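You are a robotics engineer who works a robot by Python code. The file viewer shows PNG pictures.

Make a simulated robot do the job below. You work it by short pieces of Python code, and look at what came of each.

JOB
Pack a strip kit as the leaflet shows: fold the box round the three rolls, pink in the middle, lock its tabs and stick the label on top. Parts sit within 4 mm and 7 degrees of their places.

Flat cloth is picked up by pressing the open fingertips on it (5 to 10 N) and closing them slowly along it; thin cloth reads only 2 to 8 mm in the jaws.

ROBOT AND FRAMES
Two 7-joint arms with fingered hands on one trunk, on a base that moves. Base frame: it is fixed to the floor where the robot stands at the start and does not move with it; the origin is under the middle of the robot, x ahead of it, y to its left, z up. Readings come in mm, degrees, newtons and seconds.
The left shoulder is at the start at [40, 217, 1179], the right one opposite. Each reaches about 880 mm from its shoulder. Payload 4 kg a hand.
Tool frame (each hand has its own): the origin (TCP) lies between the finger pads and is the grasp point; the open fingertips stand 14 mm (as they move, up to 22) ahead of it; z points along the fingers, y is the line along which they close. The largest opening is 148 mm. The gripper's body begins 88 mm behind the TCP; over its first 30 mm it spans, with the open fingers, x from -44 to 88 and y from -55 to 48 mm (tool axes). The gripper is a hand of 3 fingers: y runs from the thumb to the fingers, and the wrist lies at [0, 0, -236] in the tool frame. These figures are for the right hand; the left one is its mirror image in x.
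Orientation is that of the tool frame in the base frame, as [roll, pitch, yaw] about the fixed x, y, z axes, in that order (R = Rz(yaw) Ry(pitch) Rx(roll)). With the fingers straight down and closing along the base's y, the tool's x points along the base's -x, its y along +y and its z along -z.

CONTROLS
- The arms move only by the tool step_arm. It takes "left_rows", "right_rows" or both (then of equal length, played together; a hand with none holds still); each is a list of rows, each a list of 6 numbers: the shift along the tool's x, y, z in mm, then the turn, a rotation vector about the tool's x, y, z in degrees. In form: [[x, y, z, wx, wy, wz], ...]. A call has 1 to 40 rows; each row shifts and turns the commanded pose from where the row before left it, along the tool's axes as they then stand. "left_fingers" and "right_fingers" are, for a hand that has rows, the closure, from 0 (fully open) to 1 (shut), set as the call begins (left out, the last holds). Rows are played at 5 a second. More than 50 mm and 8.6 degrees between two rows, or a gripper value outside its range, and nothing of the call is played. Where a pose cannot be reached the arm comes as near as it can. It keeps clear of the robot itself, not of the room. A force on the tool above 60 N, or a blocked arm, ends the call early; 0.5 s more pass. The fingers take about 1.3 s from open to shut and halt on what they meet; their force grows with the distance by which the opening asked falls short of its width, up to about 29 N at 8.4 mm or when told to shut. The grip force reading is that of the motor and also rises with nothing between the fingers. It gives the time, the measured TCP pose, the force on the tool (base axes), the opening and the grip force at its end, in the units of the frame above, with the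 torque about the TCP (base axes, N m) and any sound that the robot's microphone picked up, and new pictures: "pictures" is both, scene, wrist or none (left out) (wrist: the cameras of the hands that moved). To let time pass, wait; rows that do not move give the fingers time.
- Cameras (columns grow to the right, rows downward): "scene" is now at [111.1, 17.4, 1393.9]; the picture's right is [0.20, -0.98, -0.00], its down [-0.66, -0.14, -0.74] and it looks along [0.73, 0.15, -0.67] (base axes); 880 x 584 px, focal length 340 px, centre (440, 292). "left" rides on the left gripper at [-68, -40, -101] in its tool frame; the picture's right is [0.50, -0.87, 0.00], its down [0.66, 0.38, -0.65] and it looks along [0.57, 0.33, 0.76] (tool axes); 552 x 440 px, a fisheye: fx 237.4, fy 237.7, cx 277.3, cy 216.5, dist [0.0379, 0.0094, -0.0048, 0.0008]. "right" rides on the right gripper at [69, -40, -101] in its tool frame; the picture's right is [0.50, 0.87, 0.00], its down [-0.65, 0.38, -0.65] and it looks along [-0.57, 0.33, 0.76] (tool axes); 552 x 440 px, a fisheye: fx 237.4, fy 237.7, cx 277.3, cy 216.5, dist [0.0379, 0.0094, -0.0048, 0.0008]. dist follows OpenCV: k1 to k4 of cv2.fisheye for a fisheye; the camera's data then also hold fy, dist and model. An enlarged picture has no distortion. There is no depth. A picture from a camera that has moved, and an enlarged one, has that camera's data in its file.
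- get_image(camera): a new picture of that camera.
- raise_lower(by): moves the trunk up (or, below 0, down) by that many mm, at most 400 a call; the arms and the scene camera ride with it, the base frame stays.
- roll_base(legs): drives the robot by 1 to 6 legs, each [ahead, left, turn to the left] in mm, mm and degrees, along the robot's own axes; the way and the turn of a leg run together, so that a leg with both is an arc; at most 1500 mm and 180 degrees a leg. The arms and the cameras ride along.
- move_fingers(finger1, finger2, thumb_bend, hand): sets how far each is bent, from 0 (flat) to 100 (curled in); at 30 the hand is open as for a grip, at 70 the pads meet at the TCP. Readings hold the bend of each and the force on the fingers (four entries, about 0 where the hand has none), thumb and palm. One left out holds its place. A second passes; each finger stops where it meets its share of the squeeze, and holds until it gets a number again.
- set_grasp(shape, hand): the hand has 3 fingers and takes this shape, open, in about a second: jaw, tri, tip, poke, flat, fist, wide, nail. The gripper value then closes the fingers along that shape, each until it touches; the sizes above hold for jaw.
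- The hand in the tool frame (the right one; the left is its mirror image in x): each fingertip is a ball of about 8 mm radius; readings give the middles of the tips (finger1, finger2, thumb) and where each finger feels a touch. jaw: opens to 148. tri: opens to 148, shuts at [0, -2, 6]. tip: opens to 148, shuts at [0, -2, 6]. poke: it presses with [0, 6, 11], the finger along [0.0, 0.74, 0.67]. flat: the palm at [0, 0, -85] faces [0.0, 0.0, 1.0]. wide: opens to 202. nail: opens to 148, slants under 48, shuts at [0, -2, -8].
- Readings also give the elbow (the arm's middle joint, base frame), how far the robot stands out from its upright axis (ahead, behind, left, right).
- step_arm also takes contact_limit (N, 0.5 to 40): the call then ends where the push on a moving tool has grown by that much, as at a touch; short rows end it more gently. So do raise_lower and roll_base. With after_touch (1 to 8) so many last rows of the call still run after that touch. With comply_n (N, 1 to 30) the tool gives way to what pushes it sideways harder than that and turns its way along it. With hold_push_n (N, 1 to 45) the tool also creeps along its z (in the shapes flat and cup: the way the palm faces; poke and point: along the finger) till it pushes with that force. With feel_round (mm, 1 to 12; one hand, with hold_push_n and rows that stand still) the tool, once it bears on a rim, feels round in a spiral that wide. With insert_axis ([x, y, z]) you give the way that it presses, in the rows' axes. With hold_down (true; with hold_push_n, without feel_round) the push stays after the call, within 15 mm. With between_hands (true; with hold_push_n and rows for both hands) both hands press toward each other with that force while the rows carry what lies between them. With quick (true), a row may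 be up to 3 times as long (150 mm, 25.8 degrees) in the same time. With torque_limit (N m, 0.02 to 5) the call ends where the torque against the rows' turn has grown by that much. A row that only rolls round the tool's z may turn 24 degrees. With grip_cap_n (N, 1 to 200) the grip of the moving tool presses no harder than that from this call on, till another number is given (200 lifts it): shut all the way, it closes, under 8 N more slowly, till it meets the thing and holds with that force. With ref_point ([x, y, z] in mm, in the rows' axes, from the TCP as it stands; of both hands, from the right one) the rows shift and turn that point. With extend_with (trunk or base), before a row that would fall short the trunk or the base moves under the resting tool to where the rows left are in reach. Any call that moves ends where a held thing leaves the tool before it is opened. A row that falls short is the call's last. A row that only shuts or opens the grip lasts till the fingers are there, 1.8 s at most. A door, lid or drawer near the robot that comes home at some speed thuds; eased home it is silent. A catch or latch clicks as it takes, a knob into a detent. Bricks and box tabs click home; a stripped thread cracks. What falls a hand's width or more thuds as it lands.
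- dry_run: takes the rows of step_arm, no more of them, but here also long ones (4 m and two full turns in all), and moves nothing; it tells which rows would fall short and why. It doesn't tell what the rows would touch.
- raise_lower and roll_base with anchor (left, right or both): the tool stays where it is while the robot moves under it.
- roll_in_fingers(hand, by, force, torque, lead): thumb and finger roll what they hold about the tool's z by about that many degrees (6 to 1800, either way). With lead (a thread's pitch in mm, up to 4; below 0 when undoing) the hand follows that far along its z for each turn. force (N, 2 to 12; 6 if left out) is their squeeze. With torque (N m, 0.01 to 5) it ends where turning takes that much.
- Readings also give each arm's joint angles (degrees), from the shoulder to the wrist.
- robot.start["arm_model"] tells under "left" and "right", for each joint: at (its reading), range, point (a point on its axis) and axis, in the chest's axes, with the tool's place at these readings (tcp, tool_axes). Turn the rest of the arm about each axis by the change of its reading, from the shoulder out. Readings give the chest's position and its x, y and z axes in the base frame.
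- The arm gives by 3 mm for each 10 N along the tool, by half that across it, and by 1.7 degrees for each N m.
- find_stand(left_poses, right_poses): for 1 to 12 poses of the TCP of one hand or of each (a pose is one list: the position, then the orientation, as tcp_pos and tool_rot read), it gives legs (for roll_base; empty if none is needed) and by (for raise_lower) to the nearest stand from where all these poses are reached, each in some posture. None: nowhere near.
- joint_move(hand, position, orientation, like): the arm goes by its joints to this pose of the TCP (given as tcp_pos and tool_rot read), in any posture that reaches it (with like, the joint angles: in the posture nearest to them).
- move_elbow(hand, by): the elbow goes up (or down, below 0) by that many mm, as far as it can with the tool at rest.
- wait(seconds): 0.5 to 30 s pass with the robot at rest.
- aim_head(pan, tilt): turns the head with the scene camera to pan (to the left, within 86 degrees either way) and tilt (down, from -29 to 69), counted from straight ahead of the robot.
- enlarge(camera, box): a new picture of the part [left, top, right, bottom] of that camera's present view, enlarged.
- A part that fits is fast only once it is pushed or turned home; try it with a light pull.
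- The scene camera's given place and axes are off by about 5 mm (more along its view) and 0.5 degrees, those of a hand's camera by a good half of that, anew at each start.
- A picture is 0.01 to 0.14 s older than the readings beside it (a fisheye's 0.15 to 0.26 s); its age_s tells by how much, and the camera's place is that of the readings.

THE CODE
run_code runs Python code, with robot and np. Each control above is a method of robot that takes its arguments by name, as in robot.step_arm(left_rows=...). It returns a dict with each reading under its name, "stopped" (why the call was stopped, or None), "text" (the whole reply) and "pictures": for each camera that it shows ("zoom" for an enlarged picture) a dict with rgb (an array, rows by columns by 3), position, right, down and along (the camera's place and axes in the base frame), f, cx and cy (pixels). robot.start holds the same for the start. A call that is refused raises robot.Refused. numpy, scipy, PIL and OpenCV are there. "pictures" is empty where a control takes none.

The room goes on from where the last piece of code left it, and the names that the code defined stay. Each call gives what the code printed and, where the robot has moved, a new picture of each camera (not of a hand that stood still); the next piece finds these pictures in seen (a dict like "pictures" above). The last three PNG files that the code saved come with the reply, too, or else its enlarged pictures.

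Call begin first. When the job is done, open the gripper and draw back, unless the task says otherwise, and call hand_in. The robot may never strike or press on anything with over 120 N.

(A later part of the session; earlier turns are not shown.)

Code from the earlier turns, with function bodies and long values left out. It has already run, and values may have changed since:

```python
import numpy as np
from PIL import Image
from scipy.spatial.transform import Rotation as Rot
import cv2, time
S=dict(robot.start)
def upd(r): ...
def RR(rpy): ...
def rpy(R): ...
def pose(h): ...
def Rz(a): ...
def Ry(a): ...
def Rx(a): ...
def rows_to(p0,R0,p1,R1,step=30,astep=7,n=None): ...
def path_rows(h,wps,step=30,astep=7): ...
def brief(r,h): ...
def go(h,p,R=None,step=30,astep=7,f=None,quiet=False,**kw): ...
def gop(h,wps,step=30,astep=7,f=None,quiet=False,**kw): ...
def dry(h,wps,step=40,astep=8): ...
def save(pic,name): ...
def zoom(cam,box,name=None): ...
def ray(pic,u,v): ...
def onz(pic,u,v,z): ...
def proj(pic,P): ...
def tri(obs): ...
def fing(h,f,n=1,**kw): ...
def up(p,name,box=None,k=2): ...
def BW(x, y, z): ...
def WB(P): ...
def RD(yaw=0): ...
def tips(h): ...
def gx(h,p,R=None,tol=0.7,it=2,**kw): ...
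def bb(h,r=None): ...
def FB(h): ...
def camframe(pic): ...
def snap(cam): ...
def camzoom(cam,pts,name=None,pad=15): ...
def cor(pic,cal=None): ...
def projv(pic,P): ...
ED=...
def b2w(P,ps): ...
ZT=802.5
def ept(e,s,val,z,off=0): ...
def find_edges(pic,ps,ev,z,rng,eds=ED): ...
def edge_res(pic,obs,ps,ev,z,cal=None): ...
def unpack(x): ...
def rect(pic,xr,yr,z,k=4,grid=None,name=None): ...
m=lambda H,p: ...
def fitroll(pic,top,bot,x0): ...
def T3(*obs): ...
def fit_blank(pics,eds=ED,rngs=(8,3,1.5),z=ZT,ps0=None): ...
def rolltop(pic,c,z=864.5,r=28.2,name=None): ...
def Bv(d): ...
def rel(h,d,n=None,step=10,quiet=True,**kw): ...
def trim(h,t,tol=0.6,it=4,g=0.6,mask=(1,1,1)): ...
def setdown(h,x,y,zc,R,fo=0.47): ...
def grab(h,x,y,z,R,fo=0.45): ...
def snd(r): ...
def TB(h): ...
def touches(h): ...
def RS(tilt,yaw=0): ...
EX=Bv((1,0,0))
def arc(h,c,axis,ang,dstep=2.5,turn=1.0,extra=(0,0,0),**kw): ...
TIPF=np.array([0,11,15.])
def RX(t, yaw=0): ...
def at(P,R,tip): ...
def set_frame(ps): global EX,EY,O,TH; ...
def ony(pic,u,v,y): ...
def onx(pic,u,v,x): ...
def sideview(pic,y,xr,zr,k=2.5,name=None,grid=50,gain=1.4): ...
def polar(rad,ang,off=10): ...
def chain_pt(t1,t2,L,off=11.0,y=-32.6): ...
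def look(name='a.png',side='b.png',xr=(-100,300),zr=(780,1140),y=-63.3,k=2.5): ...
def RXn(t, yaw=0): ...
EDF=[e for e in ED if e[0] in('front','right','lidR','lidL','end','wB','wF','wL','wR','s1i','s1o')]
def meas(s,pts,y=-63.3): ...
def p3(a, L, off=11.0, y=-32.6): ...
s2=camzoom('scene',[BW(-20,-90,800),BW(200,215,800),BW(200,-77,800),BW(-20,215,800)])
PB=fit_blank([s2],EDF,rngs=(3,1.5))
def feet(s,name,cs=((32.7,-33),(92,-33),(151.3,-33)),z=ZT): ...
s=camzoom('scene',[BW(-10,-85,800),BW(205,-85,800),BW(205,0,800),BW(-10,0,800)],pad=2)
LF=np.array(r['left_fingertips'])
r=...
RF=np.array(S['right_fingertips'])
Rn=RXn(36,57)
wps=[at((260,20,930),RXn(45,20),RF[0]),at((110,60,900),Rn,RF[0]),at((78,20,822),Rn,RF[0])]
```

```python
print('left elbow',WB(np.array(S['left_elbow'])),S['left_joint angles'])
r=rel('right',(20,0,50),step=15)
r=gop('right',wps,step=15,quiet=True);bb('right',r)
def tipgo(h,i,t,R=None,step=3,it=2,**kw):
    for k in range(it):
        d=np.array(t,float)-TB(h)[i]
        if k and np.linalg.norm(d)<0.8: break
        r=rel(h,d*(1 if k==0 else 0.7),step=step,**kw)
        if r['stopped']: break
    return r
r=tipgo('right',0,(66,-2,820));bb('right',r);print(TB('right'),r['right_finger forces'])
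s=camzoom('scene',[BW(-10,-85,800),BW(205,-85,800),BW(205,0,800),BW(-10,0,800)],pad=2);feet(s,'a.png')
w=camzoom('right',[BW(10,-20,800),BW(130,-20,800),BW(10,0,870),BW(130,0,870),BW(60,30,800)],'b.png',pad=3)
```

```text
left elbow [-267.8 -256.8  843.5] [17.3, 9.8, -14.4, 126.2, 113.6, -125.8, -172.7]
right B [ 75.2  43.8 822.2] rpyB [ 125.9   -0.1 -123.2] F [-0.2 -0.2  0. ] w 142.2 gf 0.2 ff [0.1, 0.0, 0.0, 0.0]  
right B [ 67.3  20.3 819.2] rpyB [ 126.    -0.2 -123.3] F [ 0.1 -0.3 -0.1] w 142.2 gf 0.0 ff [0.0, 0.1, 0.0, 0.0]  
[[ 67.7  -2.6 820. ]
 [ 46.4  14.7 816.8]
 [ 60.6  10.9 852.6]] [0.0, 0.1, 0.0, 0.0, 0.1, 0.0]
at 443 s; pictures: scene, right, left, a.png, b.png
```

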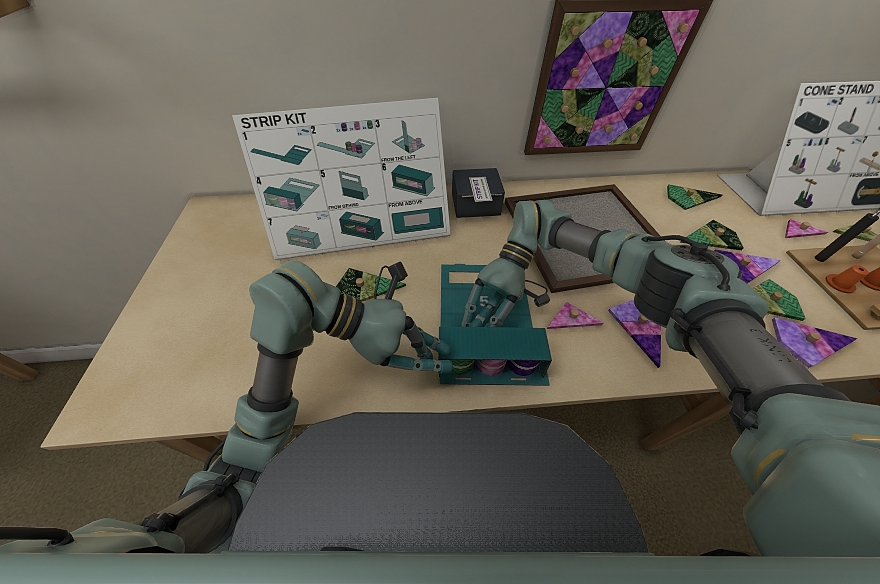

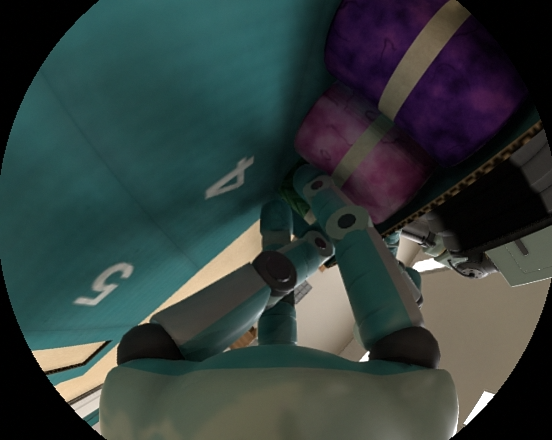

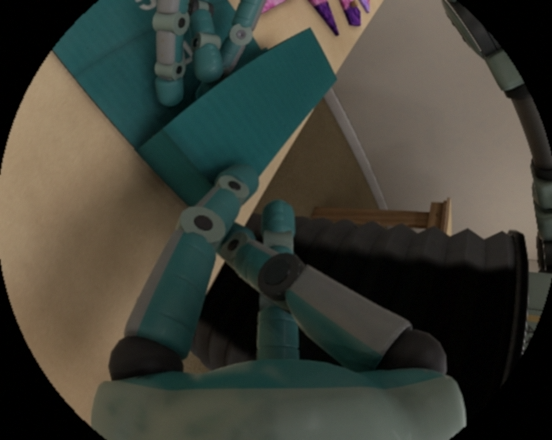

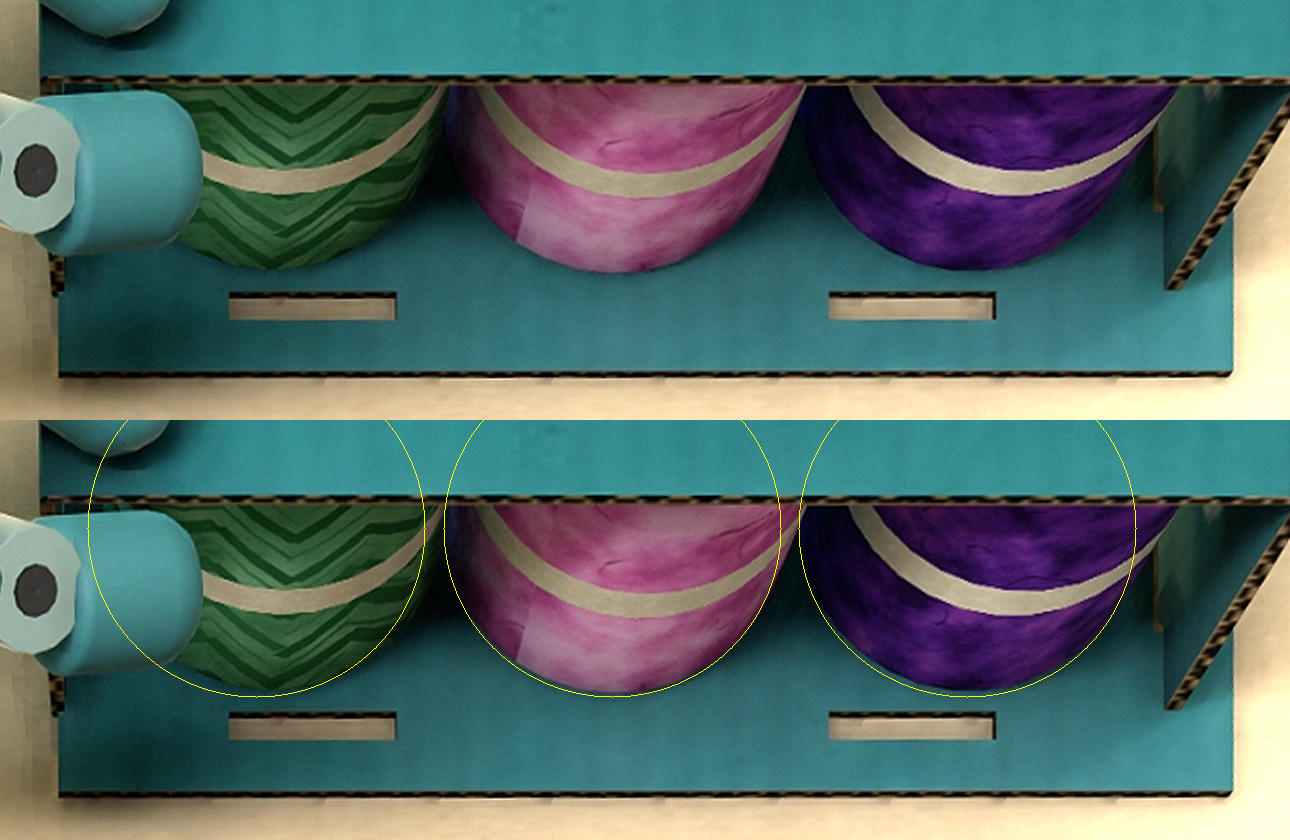

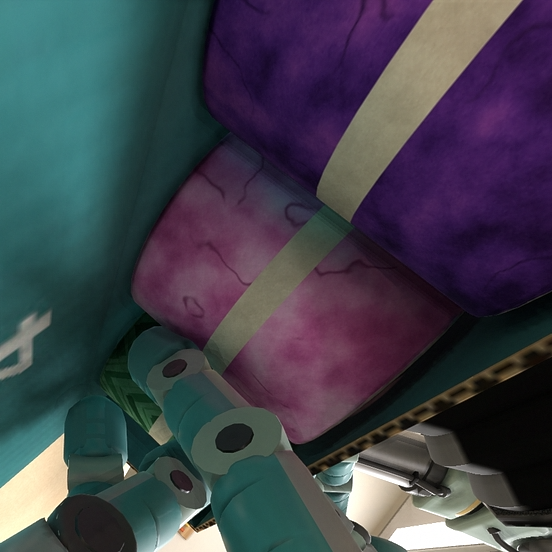

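```python
def patch(s,xr,yr,z=ZT): return cv2.cvtColor(rect(s,xr,yr,z,k=8),cv2.COLOR_RGB2GRAY).astype(np.float32)
def shift(s0,s1,xr,yr,m=5):
    a=patch(s0,xr,yr);b=patch(s1,(xr[0]-m,xr[1]+m),(yr[0]-m,yr[1]+m))
    c=cv2.matchTemplate(b,a,cv2.TM_CCOEFF_NORMED);_,mx,_,loc=cv2.minMaxLoc(c)
    return np.array([loc[0]/8-m,m-loc[1]/8]),round(mx,2)
BASEPTS=[BW(-10,-85,800),BW(205,-85,800),BW(205,0,800),BW(-10,0,800)]
s0=camzoom('scene',BASEPTS,pad=2)
for k in range(8):
    r=rel('right',np.array([-0.8,-0.6,0])*(4.0 if k==0 else 1.0),n=2)
    s=camzoom('scene',BASEPTS,pad=2)
    g=shift(s0,s,(27,52),(-58,-40));pk_=shift(s0,s,(70,110),(-58,-40));sl=shift(s0,s,(24,60),(-78,-62.5))
    print(k,TB('right')[0],r['right_finger forces'][:2],'green',g,'pink',pk_,'slot',sl)
    if np.linalg.norm(g[0]-sl[0])>1.7: break
r=rel('right',(12,16,4),n=4)
s=camzoom('scene',BASEPTS,pad=2);feet(s,'a.png');print(shift(s0,s,(27,52),(-58,-40)))
```

```text
0 [ 63.2  -5.8 819.5] [0.0, 0.1] green (array([0.1, 0.1]), 0.99) pink (array([0. , 0.1]), 1.0) slot (array([0. , 0.1]), 0.99)
1 [ 63.   -6.1 819.9] [0.0, 0.0] green (array([0.1, 0. ]), 0.99) pink (array([0.1, 0. ]), 1.0) slot (array([0.1, 0. ]), 0.99)
2 [ 63.5  -6.9 820.8] [0.5, 0.0] green (array([-0.1, -0.2]), 0.99) pink (array([ 0.1, -0.1]), 1.0) slot (array([0.1, 0. ]), 0.99)
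3 [ 62.6  -9.5 820.7] [0.5, 0.0] green (array([-0.9, -0.6]), 0.99) pink (array([ 0.1, -0.2]), 0.99) slot (array([0.1, 0.1]), 0.98)
4 [ 60.9  -7.8 821.2] [0.4, 0.0] green (array([-2.2, -1.5]), 0.99) pink (array([ 0.2, -0.4]), 1.0) slot (array([0.1, 0. ]), 0.98)
(array([-2.2, -1.5]), 0.98)
at 449 s; pictures: scene, right, left, a.png
```

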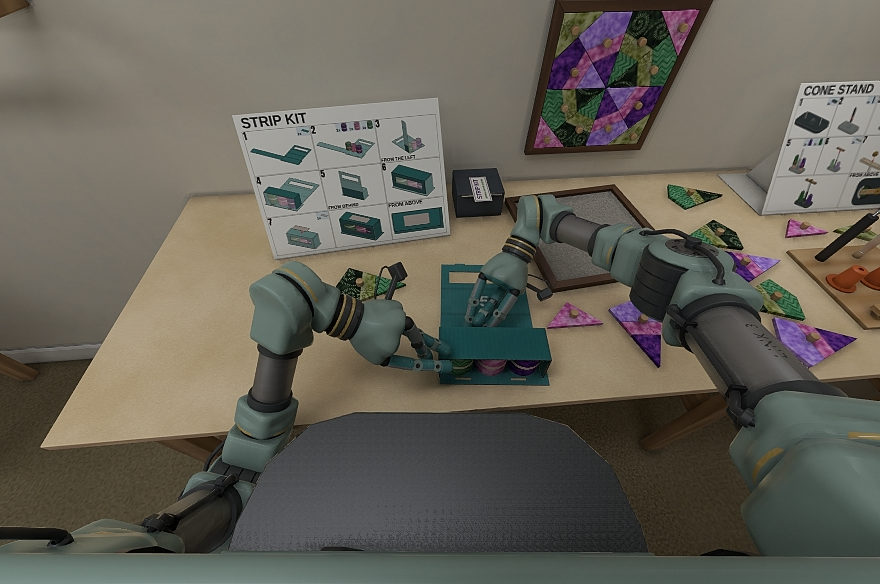

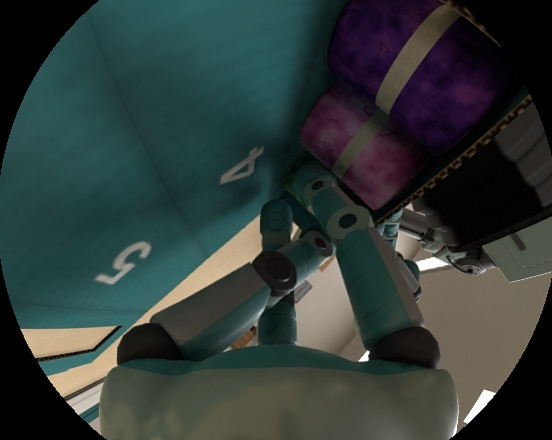

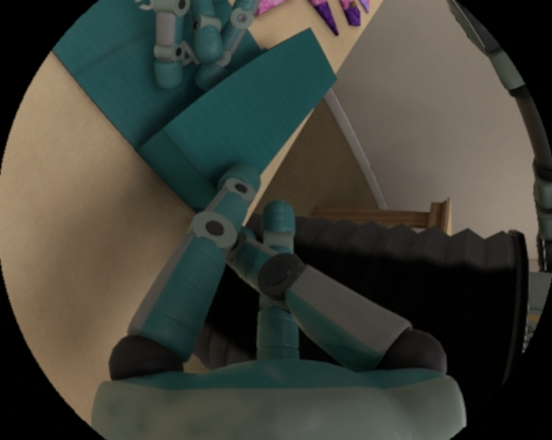

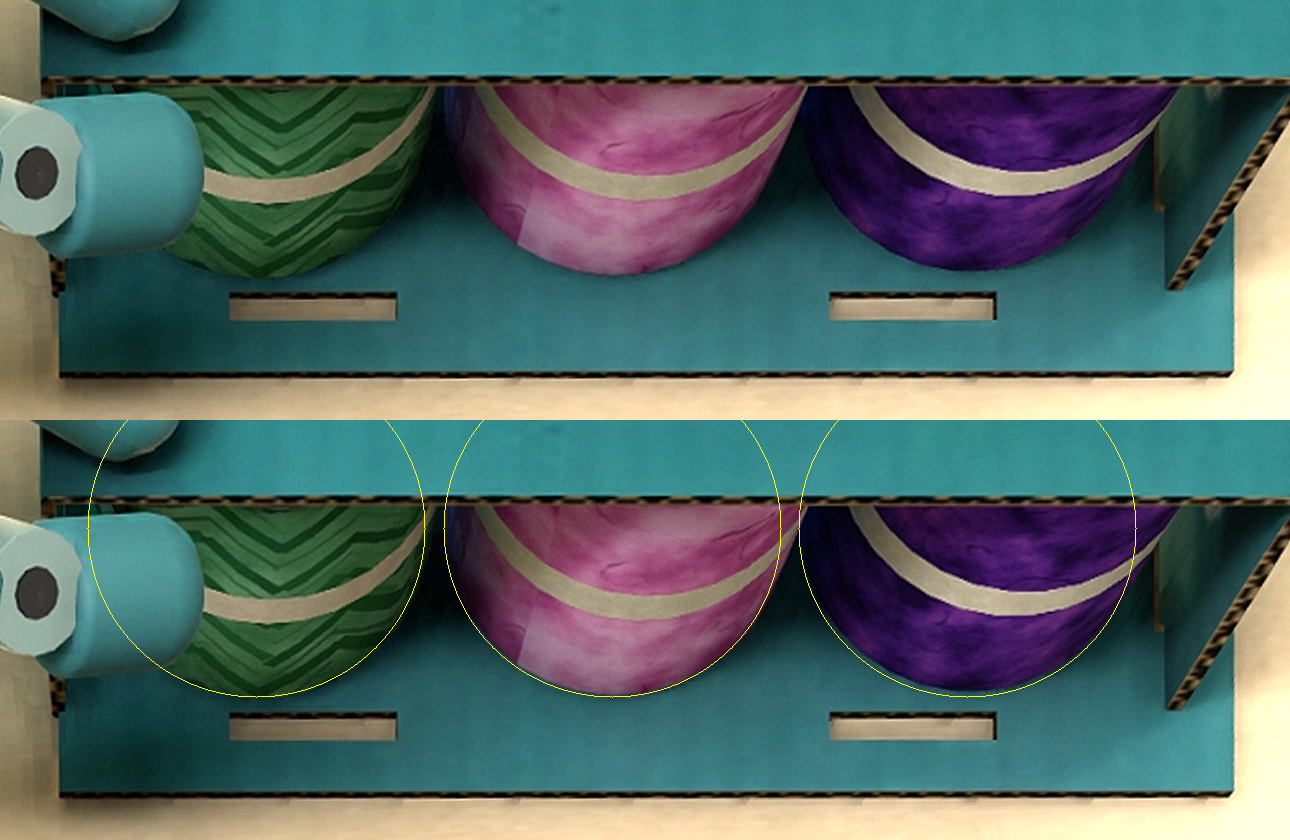

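```python
r=rel('right',(25,40,40),step=10)
wps=[(BW(110,110,920),RD(70)),(BW(92,196.5,880),RD(90))]
r=gop('right',wps,quiet=True);bb('right',r)
r=upd(robot.set_grasp(shape='nail',hand='right'));fing('right',0.69,5)
s2=camzoom('scene',[BW(-20,-90,800),BW(200,215,800),BW(200,-77,800),BW(-20,215,800)]);fit_blank([s2],EDF,rngs=(3,1.5))
r=go('right',BW(92,196.5,812),RD(90),step=10,quiet=True);trim('right',(92,196.5,808));bb('right',r);print(TB('right'))
r=rel('right',(0,0,-12),n=10,contact_limit=3,quiet=False)
r=upd(robot.step_arm(right_rows=[[0]*6]*4,hold_push_n=3));bb('right',r);print(TB('right'),r.get('right_touch'),r['right_finger forces'])
w=camzoom('right',list(tips('right')),'a.png',pad=50)
```

```text
right B [ 89.7 197.8 880.4] rpyB [-179.8    0.1  -90.1] F [ 0.1  0.1 -0.5] w 142.2 gf 0.1 ff [0.0, 0.0, 0.0, 0.0]  
blank pose [-0.09 -0.63  0.29] n 241 med 0.07
right B [ 91.9 196.6 808. ] rpyB [-179.9    0.2  -89.9] F [ 0.4  0.1 -0.1] w 47.5 gf 0.0 ff [0.1, 0.0, 0.0, 0.0]  
[[119.4 180.4 816.1]
 [ 66.4 182.1 816.7]
 [ 92.2 227.8 815.9]]
right B [ 92.  197.1 800.3] rpyB [-179.9    0.1  -89.9] F [ 0.3 -0.3  1.4] w 47.7 gf 0.1 ff [1.3, 0.4, 0.0, 0.1] STOP stopped in row 10 (right hand): the force on the tool changed by as much as was asked; the commanded pose now lies on the row's line, as far along as the tool got 
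right B [ 91.  196.2 798.6] rpyB [-179.8    0.2  -89.9] F [0.7 1.  6.3] w 47.0 gf 0.1 ff [2.1, 2.0, 0.0, 0.1]  
[[116.4 180.6 807. ]
 [ 65.3 180.6 807.6]
 [ 91.3 227.4 806.5]] [[21.1, 14.0, -0.7], [-20.6, 12.6, -0.2], [-0.1, -29.2, -0.6]] [2.1, 2.0, 0.0, 0.1, 1.5, 0.0]
at 468 s; pictures: scene, right, left, a.png
```

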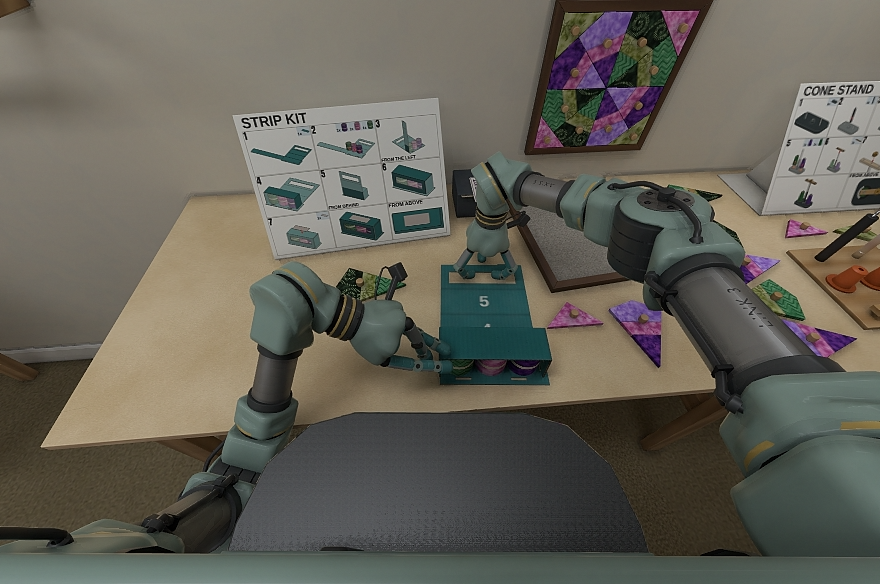

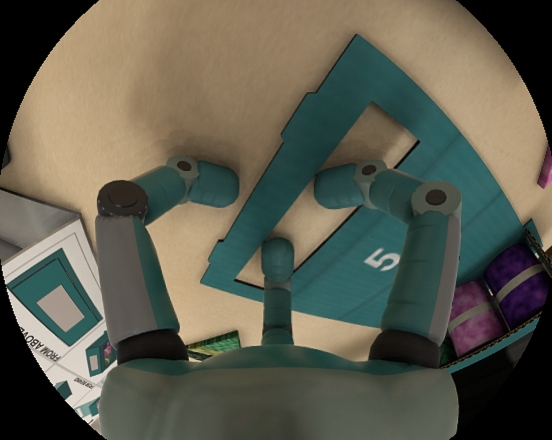

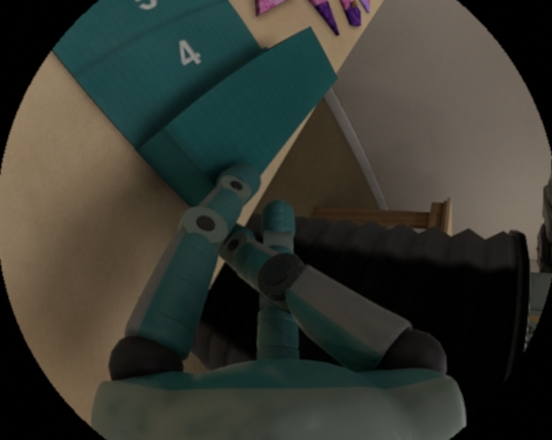

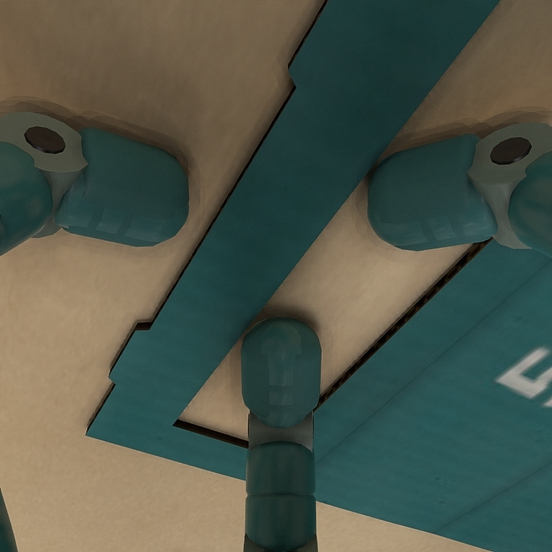

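```python
r=upd(robot.step_arm(right_rows=[[0]*6]*6,right_fingers=1.0,hold_push_n=3,grip_cap_n=7));bb('right',r);print(TB('right'),r['right_fingertips'],r.get('right_touch'),r['right_finger forces'])
r=arc('right',(92,0.5,801),EX,4,dstep=0.8);print(r['right_fingertips'],r.get('right_touch'),r['right_finger forces'])
w=camzoom('right',list(tips('right')),'a.png',pad=70)
s=camzoom('scene',[BW(-20,-90,800),BW(200,230,900),BW(200,-77,800),BW(-20,230,900)],'b.png')
```

```text
right B [ 89.7 195.9 800.8] rpyB [-180.     0.3  -89.9] F [-3.1 -3.6  4.3] w 26.6 gf 0.0 ff [0.0, 6.9, 0.0, 0.0]  
[[109.  184.6 808. ]
 [ 75.8 186.  809.2]
 [ 89.6 219.7 808.9]] [[19.2, 11.3, -7.3], [-14.0, 9.9, -8.3], [-0.1, -23.8, -8.1]] [None, [-12.3, 5.4, -0.1], None] [0.0, 6.9, 0.0, 0.0, 0.0, 0.1]
right B [ 91.4 195.6 810.6] rpyB [-176.1    0.3  -89.7] F [-0.3 -2.8 -1. ] w 19.9 gf 6.5 ff [0.0, 8.5, 0.0, 0.0]  
[[11.8, 7.4, -12.2], [-10.1, 10.4, -7.9], [0.4, -22.2, -8.3]] [None, [-7.7, 4.9, -0.8], [-1.8, -15.9, -0.8]] [0.0, 8.5, 0.0, 0.0, 6.0, 0.1]
at 471 s; pictures: scene, right, left, a.png, b.png
```

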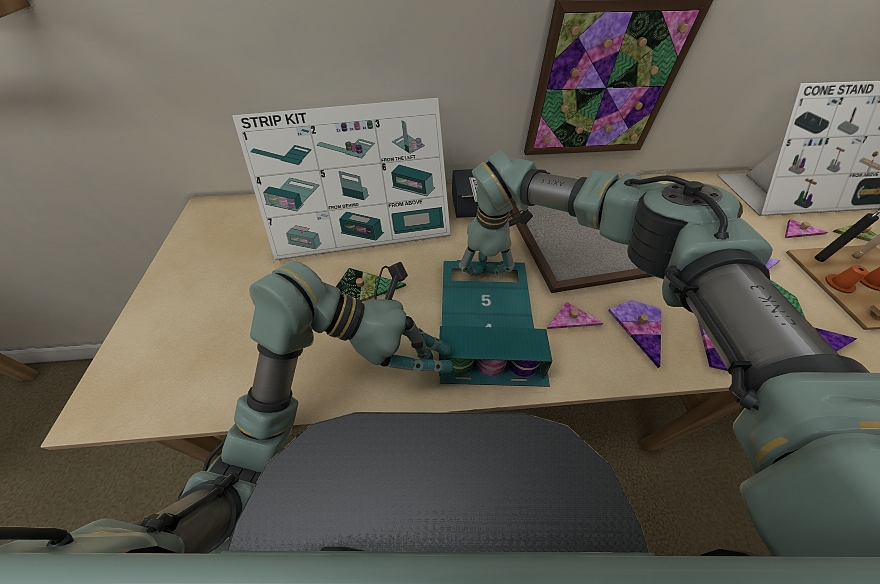

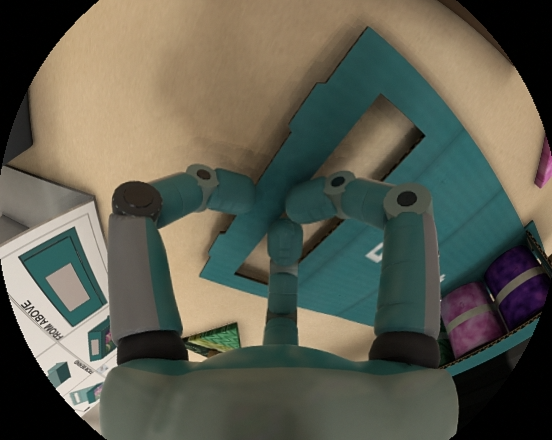

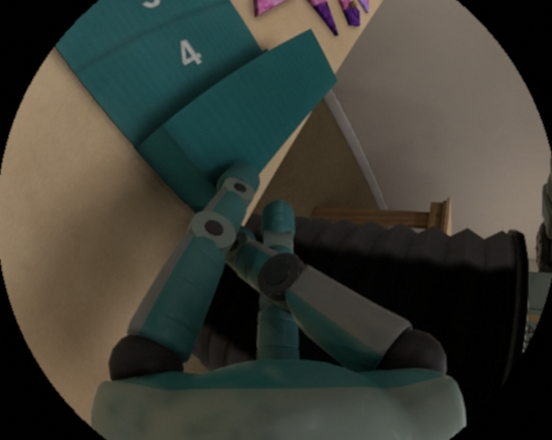

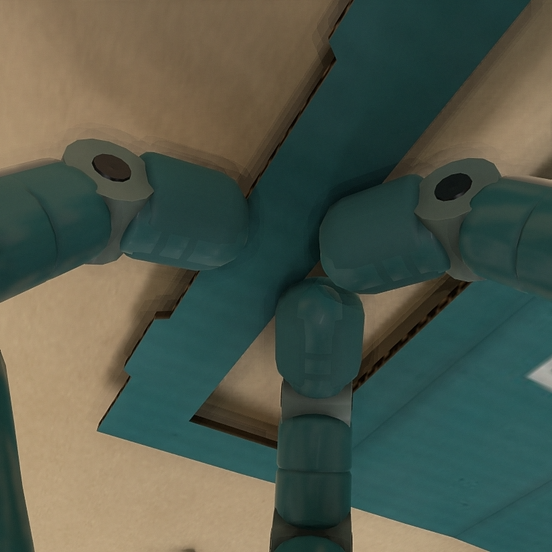

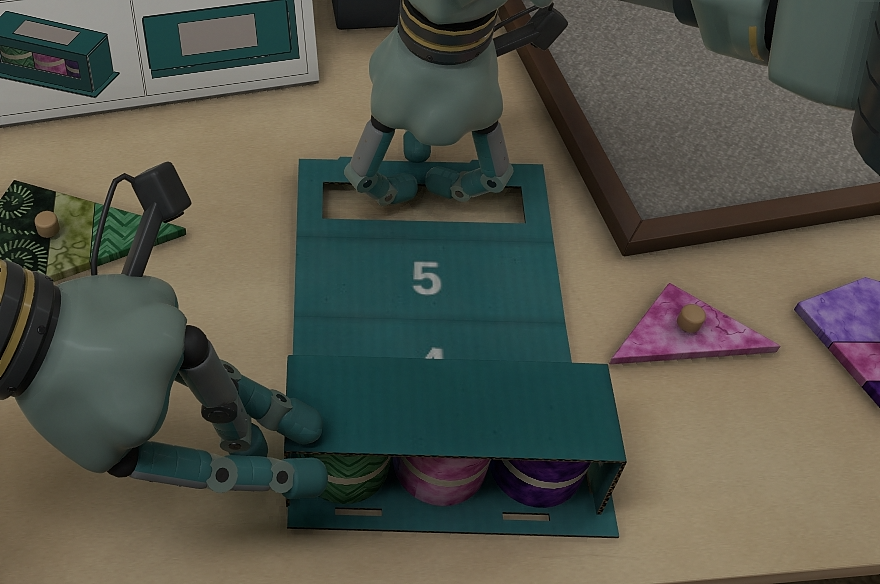

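```python
H4=np.array([0.5,801.3]);L4=73.3;L5=66.8
def lid_pt(t4,t5,t6,L6,off=0):
    a,b,c=np.radians([t4,t4+t5,t4+t5+t6]);u=lambda a:np.array([np.cos(a),np.sin(a)])
    return H4+L4*u(a)+L5*u(b)+L6*u(c)+off*np.array([np.sin(c),-np.cos(c)])
RAILT=np.array([0,-5.5,-1.0])
def pinch_pose(t4,t5,t6):
    R=Rot.from_rotvec(EX*np.radians(t4+t5+t6)).as_matrix()@RD(90);q=lid_pt(t4,t5,t6,60.6)
    return at((91.4,q[0],q[1]),R,RAILT)
st1=[pinch_pose(*a) for a in[(2,5,1),(5,10,3),(10,14,5),(15,15,5),(20,15,5)]]
st2=[pinch_pose(t,15,5) for t in(26,32,38,44,50,55)]
dry('right',st1+st2)
r=gop('right',st1,step=5,astep=2,quiet=True);bb('right',r);print(r['right_fingertips'],r.get('right_touch'),r['right_finger forces']);bb('left')
s=camzoom('scene',[BW(-20,-90,800),BW(200,230,900),BW(200,-77,800),BW(-20,230,950)],'b.png')
w=camzoom('left',[BW(0,-70,800),BW(0,200,800),BW(0,100,1000),BW(180,0,870)],'a.png')
```

```text
right hand would fall short: row 9, 10, 11, 12, 13 (row 9: joint 3, 5 at its end (1 is at the shoulder); short by 10.0 mm and 4.0 degrees; another posture of the arm reaches the last pose; with extend_with the robot looks for a place from which the rows are in reach)
right fingertips at the last pose, as now bent (base frame): [[720.0, -104.0, 975.0], [716.0, -82.0, 970.0], [727.0, -89.0, 1001.0]]
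right B [ 91.6 166.8 899.7] rpyB [-140.2   -0.2  -90.5] F [ 0.5 -0.2 -1.4] w 19.8 gf 6.8 ff [0.1, 8.4, 0.1, 0.0]  heard: click
[[11.8, 7.4, -12.2], [-10.6, 10.0, -8.7], [0.0, -23.3, -8.3]] [None, [-8.8, 3.1, -0.9], [-0.2, -18.1, -0.2]] [0.1, 8.4, 0.1, 0.0, 7.5, 0.0]
left B [  3.  -66.6 901.9] rpyB [-124.9    0.2 -179.8] F [-2.7 -0.6  6.8] w 141.9 gf 0.1 ff [5.9, 0.0, 0.1, 0.1]
at 477 s; pictures: scene, right, left, b.png, a.png
```

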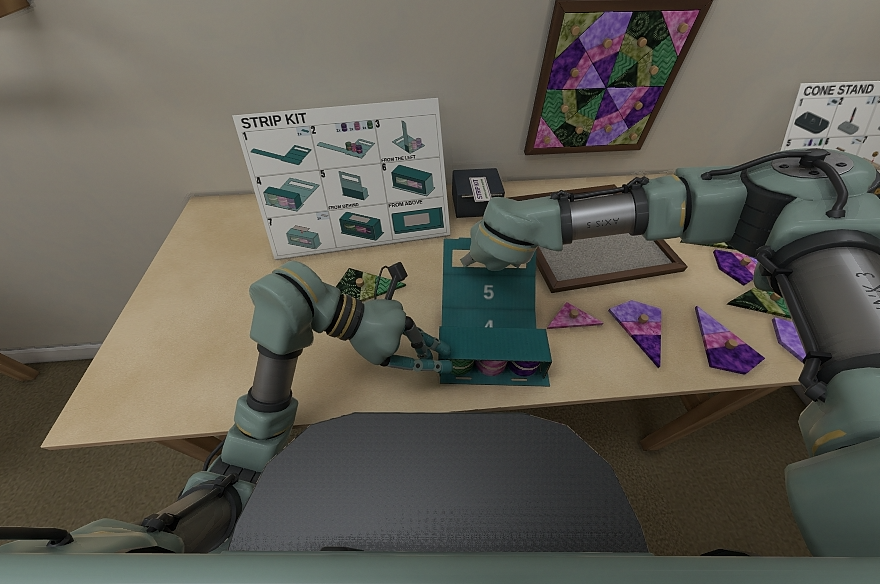

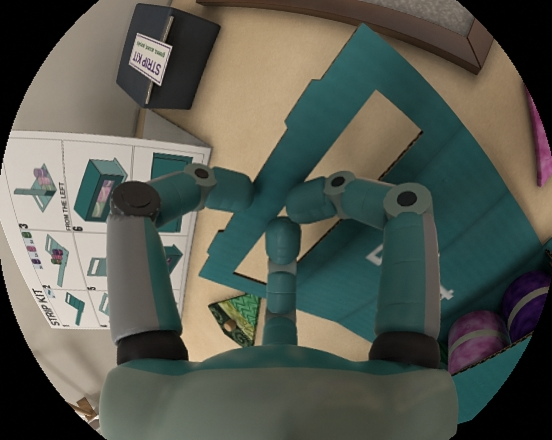

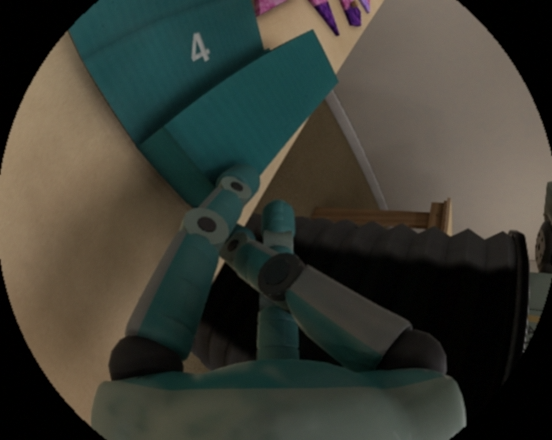

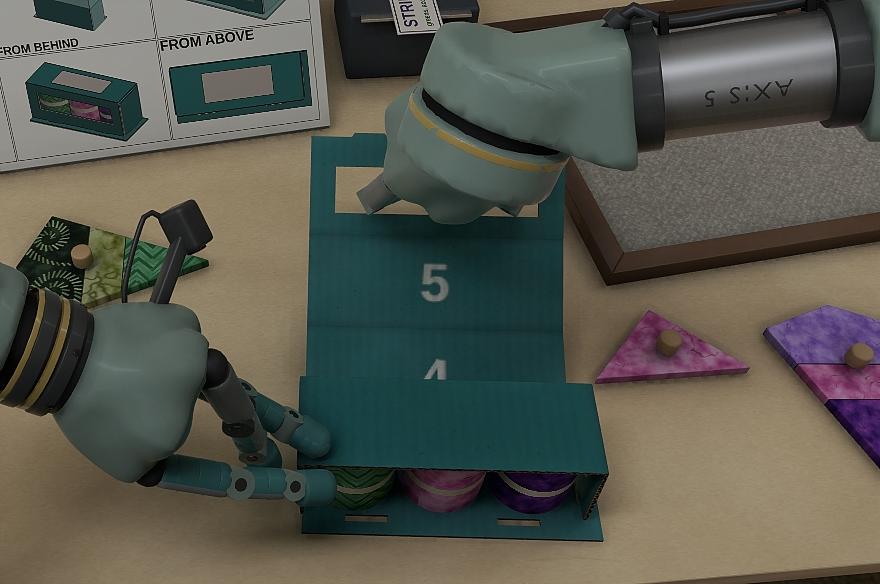

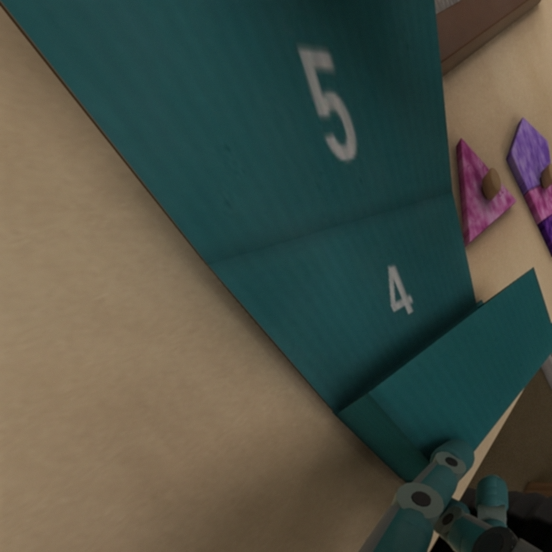

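```python
print(r['text'][-900:])
s2=camzoom('scene',[BW(-20,-90,800),BW(210,-90,800),BW(210,10,880),BW(-20,10,880)],'a.png',pad=2)
EDS=[e for e in ED if e[0] in('front','right','s1i','s1o')]
sideview(s2,-63.3,(-30,230),(785,900),name='b.png',k=4)
w=camzoom('right',[BW(170,-70,800),BW(200,-70,800),BW(200,10,800),BW(150,0,875)],'c.png',pad=3)
```

```text
ight_tcp_pos: [811.2, -61.7, 899.7]
right_tool_rot: [-140.2, -0.2, -72.3]
right_wrist_force: [0.0, -0.5, -1.4]
right_torque: [-0.05, 0.0, 0.03]
right_grip_width: 19.8
right_finger_force: 6.8
right_shape: nail
right_bend: [73.0, 72.0, 55.0]
right_finger forces: [0.1, 8.4, 0.1, 0.0, 7.5, 0.0]
right_fingertips: [[11.8, 7.4, -12.2], [-10.6, 10.0, -8.7], [0.0, -23.3, -8.3]]
right_touch: [-, [-8.8, 3.1, -0.9], [-0.2, -18.1, -0.2]]
right_joint angles: [89.5, 26.2, -107.7, 108.9, -164.1, 88.4, 71.2]
right_elbow: [691.7, -373.4, 1166.9]
right joints allow a turn about the tool's z of: [100.0, -280.0]
trunk travel left (down, up): [-350.0, 155.0]
robot x, y, heading: [218.9, -167.5, 18.8]
stands out: [629.0, 276.0, 333.0, 420.0]
chest position: [222.3, -163.5, 1179.5]
chest axes: [[0.9452, 0.3263, -0.0037], [-0.3263, 0.9453, -0.0001], [0.0035, 0.0013, 1.0]]
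head pan, tilt: [0.1, 51.9]
heard: click
at 477 s; pictures: a.png, b.png, c.png
```

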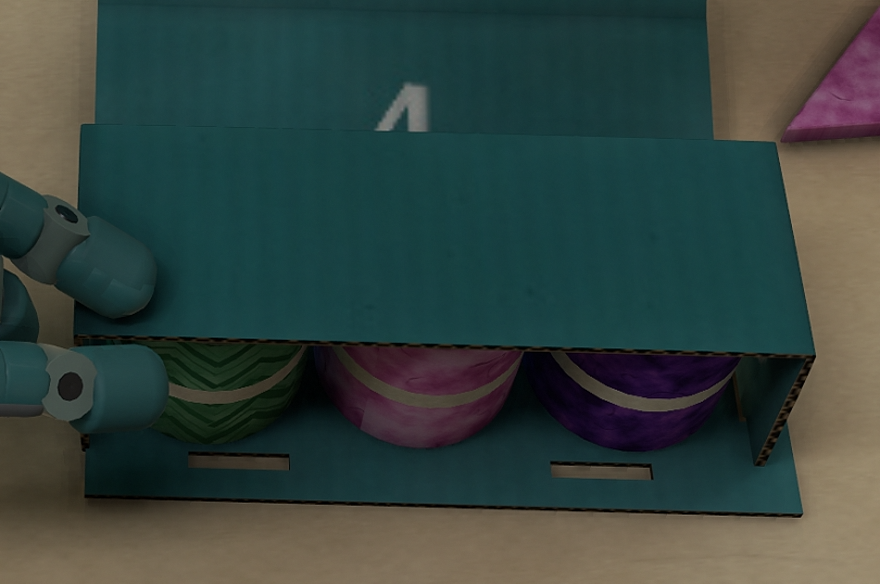

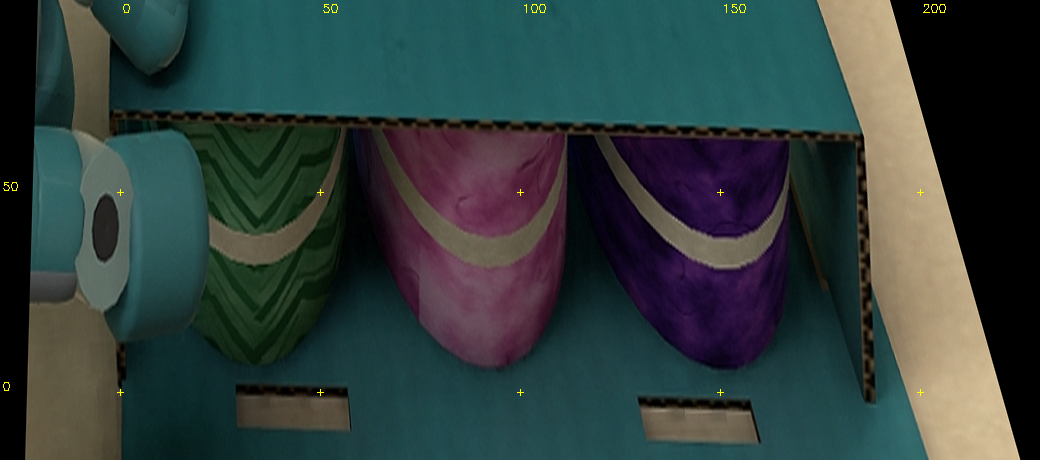

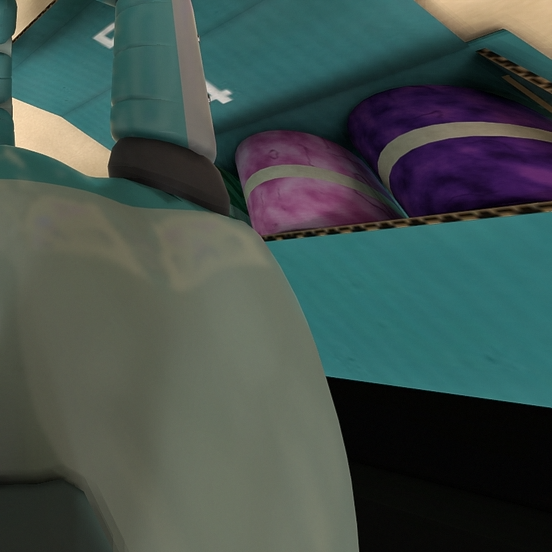

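```python
r=upd(robot.move_elbow(hand='right',by=-120));bb('right',r);print(r['right_joint angles'],WB(np.array(r['right_elbow'])),r.get('right_touch'));bb('left')
dry('right',st2)
```

```text
right B [ 91.3 166.8 899.9] rpyB [-140.2   -0.2  -90.4] F [-0.6 -0.1 -0.5] w 19.8 gf 6.7 ff [0.0, 8.4, 0.0, 0.0]  right hand out of reach, approached as far as the arm can: row 1
[89.5, 26.2, -107.7, 108.9, -164.1, 88.4, 71.2] [ 347.9  -42.5 1168.2] [None, [-7.8, 2.3, -1.2], [-0.6, -18.6, -0.9]]
left B [  3.  -66.6 901.8] rpyB [-124.9    0.2 -179.8] F [-1.5 -0.2  5.7] w 141.9 gf 0.1 ff [5.6, 0.0, 0.1, 0.1]  
right hand would fall short: row 2, 3, 4, 5, 6 (row 2: joint 3, 5 at its end (1 is at the shoulder); short by 15.0 mm and 5.0 degrees; another posture of the arm reaches the last pose; with extend_with the robot looks for a place from which the rows are in reach)
right fingertips at the last pose, as now bent (base frame): [[721.0, -105.0, 973.0], [717.0, -83.0, 969.0], [728.0, -90.0, 1001.0]]
at 477 s; pictures: scene
```

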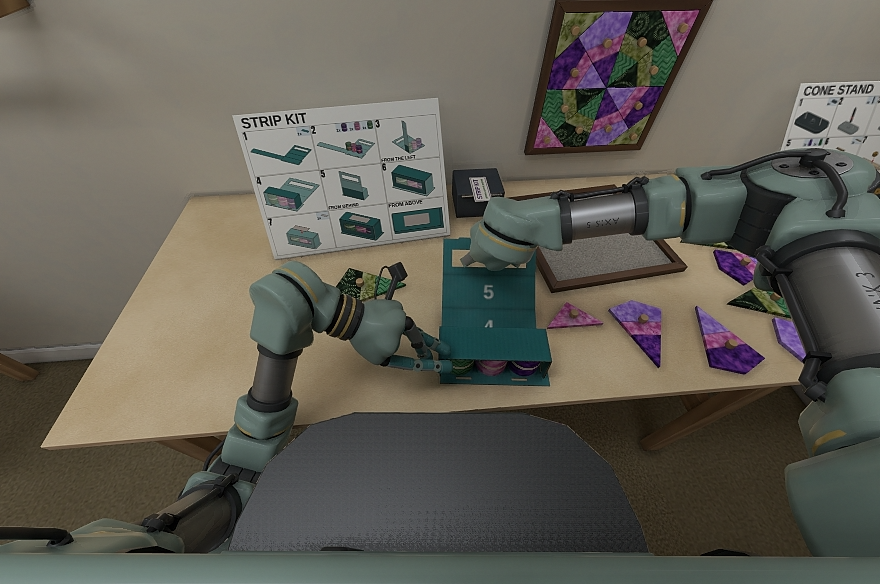

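```python
AM=robot.start['arm_model']
def chest():
    return np.array(S['chest position']),np.array(S['chest axes']).T
def fk(h,q,ch=None,full=False):
    m=AM[h];Rr=np.eye(3);t=np.zeros(3);pts=[];axs=[]
    for i in range(7):
        a=np.array(m['axis'][i]);a=a/np.linalg.norm(a);p=np.array(m['point'][i])
        pts.append(Rr@p+t);axs.append(Rr@a)
        Ri=Rot.from_rotvec(a*np.radians(q[i]-m['at'][i])).as_matrix()
        t=t+Rr@(p-Ri@p);Rr=Rr@Ri
    cp,cR=ch or chest()
    P=cp+cR@(Rr@np.array(m['tcp'])+t);R=cR@Rr@np.array(m['tool_axes']).T
    if full: return P,R,np.array([cp+cR@p for p in pts]),np.array([cR@a for a in axs])
    return P,R
for h in('left','right'):
    P,R=fk(h,S[h+'_joint angles']);p,Q=pose(h);print(h,P-p,np.degrees(Rot.from_matrix(R@Q.T).as_rotvec()),S[h+'_joint angles'],fk(h,S[h+'_joint angles'],full=True)[2][3]-S[h+'_elbow'])
def ik(h,P,R,q0,ch=None,it=60,mid=0.0):
    lo,hi=np.array(AM[h]['range']).T;q=np.clip(np.array(q0,float),lo+2,hi-2)
    for k in range(it):
        p,Q,pts,axs=fk(h,q,ch,True)
        e=np.r_[(P-p)/200,Rot.from_matrix(R@Q.T).as_rotvec()]
        J=np.array([np.r_[np.cross(axs[i],p-pts[i])/200,axs[i]] for i in range(7)]).T
        if np.linalg.norm(e)<2e-3 and (k>8 or mid==0): return q,True
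        Ji=J.T@np.linalg.inv(J@J.T+1e-3*np.eye(6));dq=Ji@e
        if mid and k<=8:
            x=(q-(lo+hi)/2)/((hi-lo)/2);dq+=(np.eye(7)-Ji@J)@(-mid*x**7)
        dq=np.degrees(dq);dq*=min(1,20/max(1e-9,abs(dq).max()));q=np.clip(q+dq,lo+2,hi-2)
    return q,False
def margin(h,q):
    lo,hi=np.array(AM[h]['range']).T;return np.minimum(q-lo,hi-q).min()
def plan(h,wps,N=25,ch=None,seed=0,show=5,elbow_min=930):
    rs=np.random.RandomState(seed);lo,hi=np.array(AM[h]['range']).T;res=[]
    for n_ in range(N):
        q,ok=ik(h,*wps[0],lo+(hi-lo)*(0.15+0.7*rs.rand(7)),ch,mid=0.3)
        if not ok: continue
        qs=[q];good=True
        for w in wps[1:]:
            q,ok=ik(h,*w,q,ch,mid=0.15,it=30)
            if not ok: good=False;break
            qs.append(q)
        if not good: continue
        el=np.array([WB(fk(h,q,ch,True)[2][3]) for q in qs])
        if el[:,2].min()<elbow_min: continue
        res.append((min(margin(h,q) for q in qs),qs,el))
    res.sort(key=lambda r:-r[0])
    for m_,qs,el in res[:show]: print(round(m_),np.round(qs[0]),np.round(qs[-1]),'elbow',np.round(el[0]),np.round(el[-1]))
    if not res: print('none')
    return res
def lidtip(t4,t5,t6,L6,x,off=11): q=lid_pt(t4,t5,t6,L6,off);return (x,q[0],q[1])
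lp=[at(lidtip(20,15,5,40,-30,20),RX(15),TIPF),at(lidtip(20,15,5,40,12,15),RX(15),TIPF),at(lidtip(50,12,4,40,12),RX(10),TIPF),at(lidtip(88,12,4,40,12),RX(10,-15),TIPF),at(lidtip(90,50,8,40,10),RX(30,-15),TIPF),at(lidtip(90,88,8,40,9),RX(45),TIPF),at(lidtip(90,88,45,45,9),RX(40,15),TIPF),at(lidtip(90,88,90,45,9),RX(35,30),TIPF)]
t0=time.time();res=plan('left',lp);print(time.time()-t0)
```

```text
left [-4.4 -3.   2.3] [ 0.  -0.3 -0.2] [17.5, 9.8, -14.4, 126.7, 114.0, -126.4, -171.8] [ 2.  -0.5 -0.1]
right [-4.3 -2.2  5. ] [ 0.  -0.3 -0.1] [89.5, 26.2, -107.7, 108.9, -164.1, 88.4, 71.2] [-0.8 -3.5  0.4]
3 [  85.   18. -142.   50.   16.   78. -152.] [  73.   37. -122.  139.    7.  -57.  -86.] elbow [-316.  -46. 1124.] [-418. -109. 1076.]
2.079916000366211
at 477 s; pictures: none, as the robot has not moved
```

```python
def track(h,wps,q0,ch=None):
    q=np.array(q0,float);out=[]
    for w in wps:
        q,ok=ik(h,*w,q,ch,mid=0.25,it=40);out.append((ok,q.copy()))
        if not ok: break
    return out
cp,cR=chest()
for dz in(-150,-75,0,75,150):
  for d in((0,0),(0,-80),(100,0),(-100,0)):
    ch=(cp+Bv((d[0],d[1],dz)),cR)
    o=track('right',[pose('right')]+st2,S['right_joint angles'],ch)
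    print(dz,d,sum(k for k,_ in o),np.round(o[-1][1]))
```

```text
-150 (0, 0) 4 [ 137.   11. -139.  134. -162.   84.  117.]
-150 (0, -80) 4 [ 127.   17. -133.  118. -162.   77.  102.]
-150 (100, 0) 6 [ 141.  -13. -135.  131. -162.   96.  128.]
-150 (-100, 0) 3 [ 125.   41. -126.  134. -162.   84.   84.]
-75 (0, 0) 2 [ 117.   18. -131.  123. -162.   81.  101.]
-75 (0, -80) 3 [ 119.   14. -137.  112. -162.   71.  107.]
-75 (100, 0) 4 [ 127.  -10. -139.  122. -162.   88.  126.]
-75 (-100, 0) 2 [ 118.   37. -134.  128. -162.   76.   93.]
0 (0, 0) 1 [ 107.   16. -134.  114. -162.   74.  103.]
0 (0, -80) 2 [ 107.   14. -137.  102. -162.   66.  105.]
0 (100, 0) 2 [ 109.   -2. -134.  110. -162.   82.  112.]
0 (-100, 0) 1 [ 107.   34. -135.  119. -162.   70.   95.]
75 (0, 0) 0 [  93.   18. -129.  102. -162.   70.   95.]
75 (0, -80) 1 [  92.   16. -129.   90. -162.   62.   94.]
75 (100, 0) 1 [  97.   -1. -135.   98. -162.   75.  109.]
75 (-100, 0) 0 [  93.   33. -129.  106. -162.   64.   90.]
150 (0, 0) 0 [  90.    8. -144.   93. -162.   59.  114.]
150 (0, -80) 1 [  89.    7. -144.   80. -162.   52.  113.]
150 (100, 0) 1 [  91.   -8. -145.   89. -162.   68.  120.]
150 (-100, 0) 0 [  89.   25. -141.   98. -162.   57.  108.]
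at 477 s; pictures: none, as the robot has not moved
```

```python
r=rel('left',(-4,0,14),n=5,quiet=False)
r=rel('left',(-60,0,40),n=4,quiet=False);bb('right');print(S.get('right_touch'))
s2=camzoom('scene',[BW(-20,-90,800),BW(210,-90,800),BW(210,10,880),BW(-20,10,880)],'a.png',pad=2)
PB=fit_blank([s2],EDS,rngs=(6,2,1.5));set_frame(PB)
sideview(s2,-63.3,(-30,230),(785,900),name='b.png',k=4);feet(s2,'c.png')
lp=[at(lidtip(20,15,5,40,-40,22),RX(15),TIPF),at(lidtip(20,15,5,40,14,18),RX(15),TIPF),at(lidtip(50,12,4,40,14),RX(15),TIPF),at(lidtip(88,12,4,40,14),RX(20),TIPF),at(lidtip(90,50,8,40,12),RX(35),TIPF),at(lidtip(90,88,8,40,9),RX(50),TIPF)]
res=plan('left',lp,N=60,show=12)
```

```text
left B [  1.3 -67.7 912. ] rpyB [-124.8   -0.1 -180. ] F [-0.3 -0.4 -0.6] w 0.1 gf 0.0 ff [0.1, 0.1, 0.0, 0.0]  
left B [-58.4 -68.1 952.1] rpyB [-124.8   -0.1 -180. ] F [-0.4  0.4 -0.4] w 0.1 gf 0.0 ff [0.0, 0.1, 0.1, 0.0]  
right B [ 90.4 165.6 901. ] rpyB [-139.8   -0.2  -90.4] F [-0.3 -0.5 -1.1] w 20.0 gf 7.0 ff [0.1, 8.2, 0.1, 0.1]  
[None, [-8.0, 3.5, -1.4], [-0.4, -18.5, -0.1]]
blank pose [ 1.79  0.9  -0.72] n 71 med 0.08
9 [  51.   17.  -34.   47.  -99.   97. -117.] [  48.   34.  -61.  135. -137.   89.  -31.] elbow [-308. -108.  976.] [-398. -155.  978.]
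9 [  51.   18.  -36.   47.  -96.   95. -117.] [  49.   34.  -63.  135. -136.   87.  -29.] elbow [-311. -107.  979.] [-401. -153.  983.]
9 [  52.   18.  -38.   47.  -94.   95. -117.] [  50.   35.  -64.  135. -136.   86.  -29.] elbow [-313. -107.  980.] [-403. -151.  987.]
9 [  53.   19.  -41.   47.  -90.   93. -117.] [  52.   36.  -67.  135. -135.   83.  -26.] elbow [-317. -106.  984.] [-407. -146.  999.]
9 [  53.   19.  -43.   47.  -88.   92. -117.] [  54.   36.  -68.  135. -134.   82.  -25.] elbow [-319. -105.  986.] [-409. -144. 1003.]
9 [  54.   20.  -45.   47.  -86.   91. -117.] [  55.   36.  -70.  135. -133.   80.  -24.] elbow [-322. -105.  988.] [-411. -142. 1010.]
9 [  55.   21.  -49.   47.  -81.   89. -117.] [  58.   37.  -74.  135. -132.   76.  -21.] elbow [-326. -103.  993.] [-416. -136. 1025.]
9 [  55.   21.  -51.   47.  -79.   88. -118.] [  60.   38.  -76.  135. -131.   74.  -20.] elbow [-328. -102.  996.] [-417. -133. 1033.]
9 [  60.   24.  -66.   47.  -63.   82. -120.] [  76.   39.  -95.  135. -128.   56.   -7.] elbow [-340.  -96. 1016.] [-422. -108. 1102.]
9 [  82.   20. -134.   47. -129.  -79.   77.] [  97.   33. -122.  135. -132.   32.   17.] elbow [-324.  -56. 1109.] [-395.  -81. 1203.]
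9 [  79.   22. -123.   47. -141.  -77.   81.] [  97.   33. -122.  135. -132.   32.   17.] elbow [-335.  -62. 1096.] [-394.  -81. 1204.]
9 [  75.   24. -110.   47. -155.  -75.   86.] [  97.   33. -123.  135. -132.   32.   17.] elbow [-343.  -70. 1078.] [-394.  -81. 1205.]
at 481 s; pictures: scene, left, a.png, b.png, c.png
```

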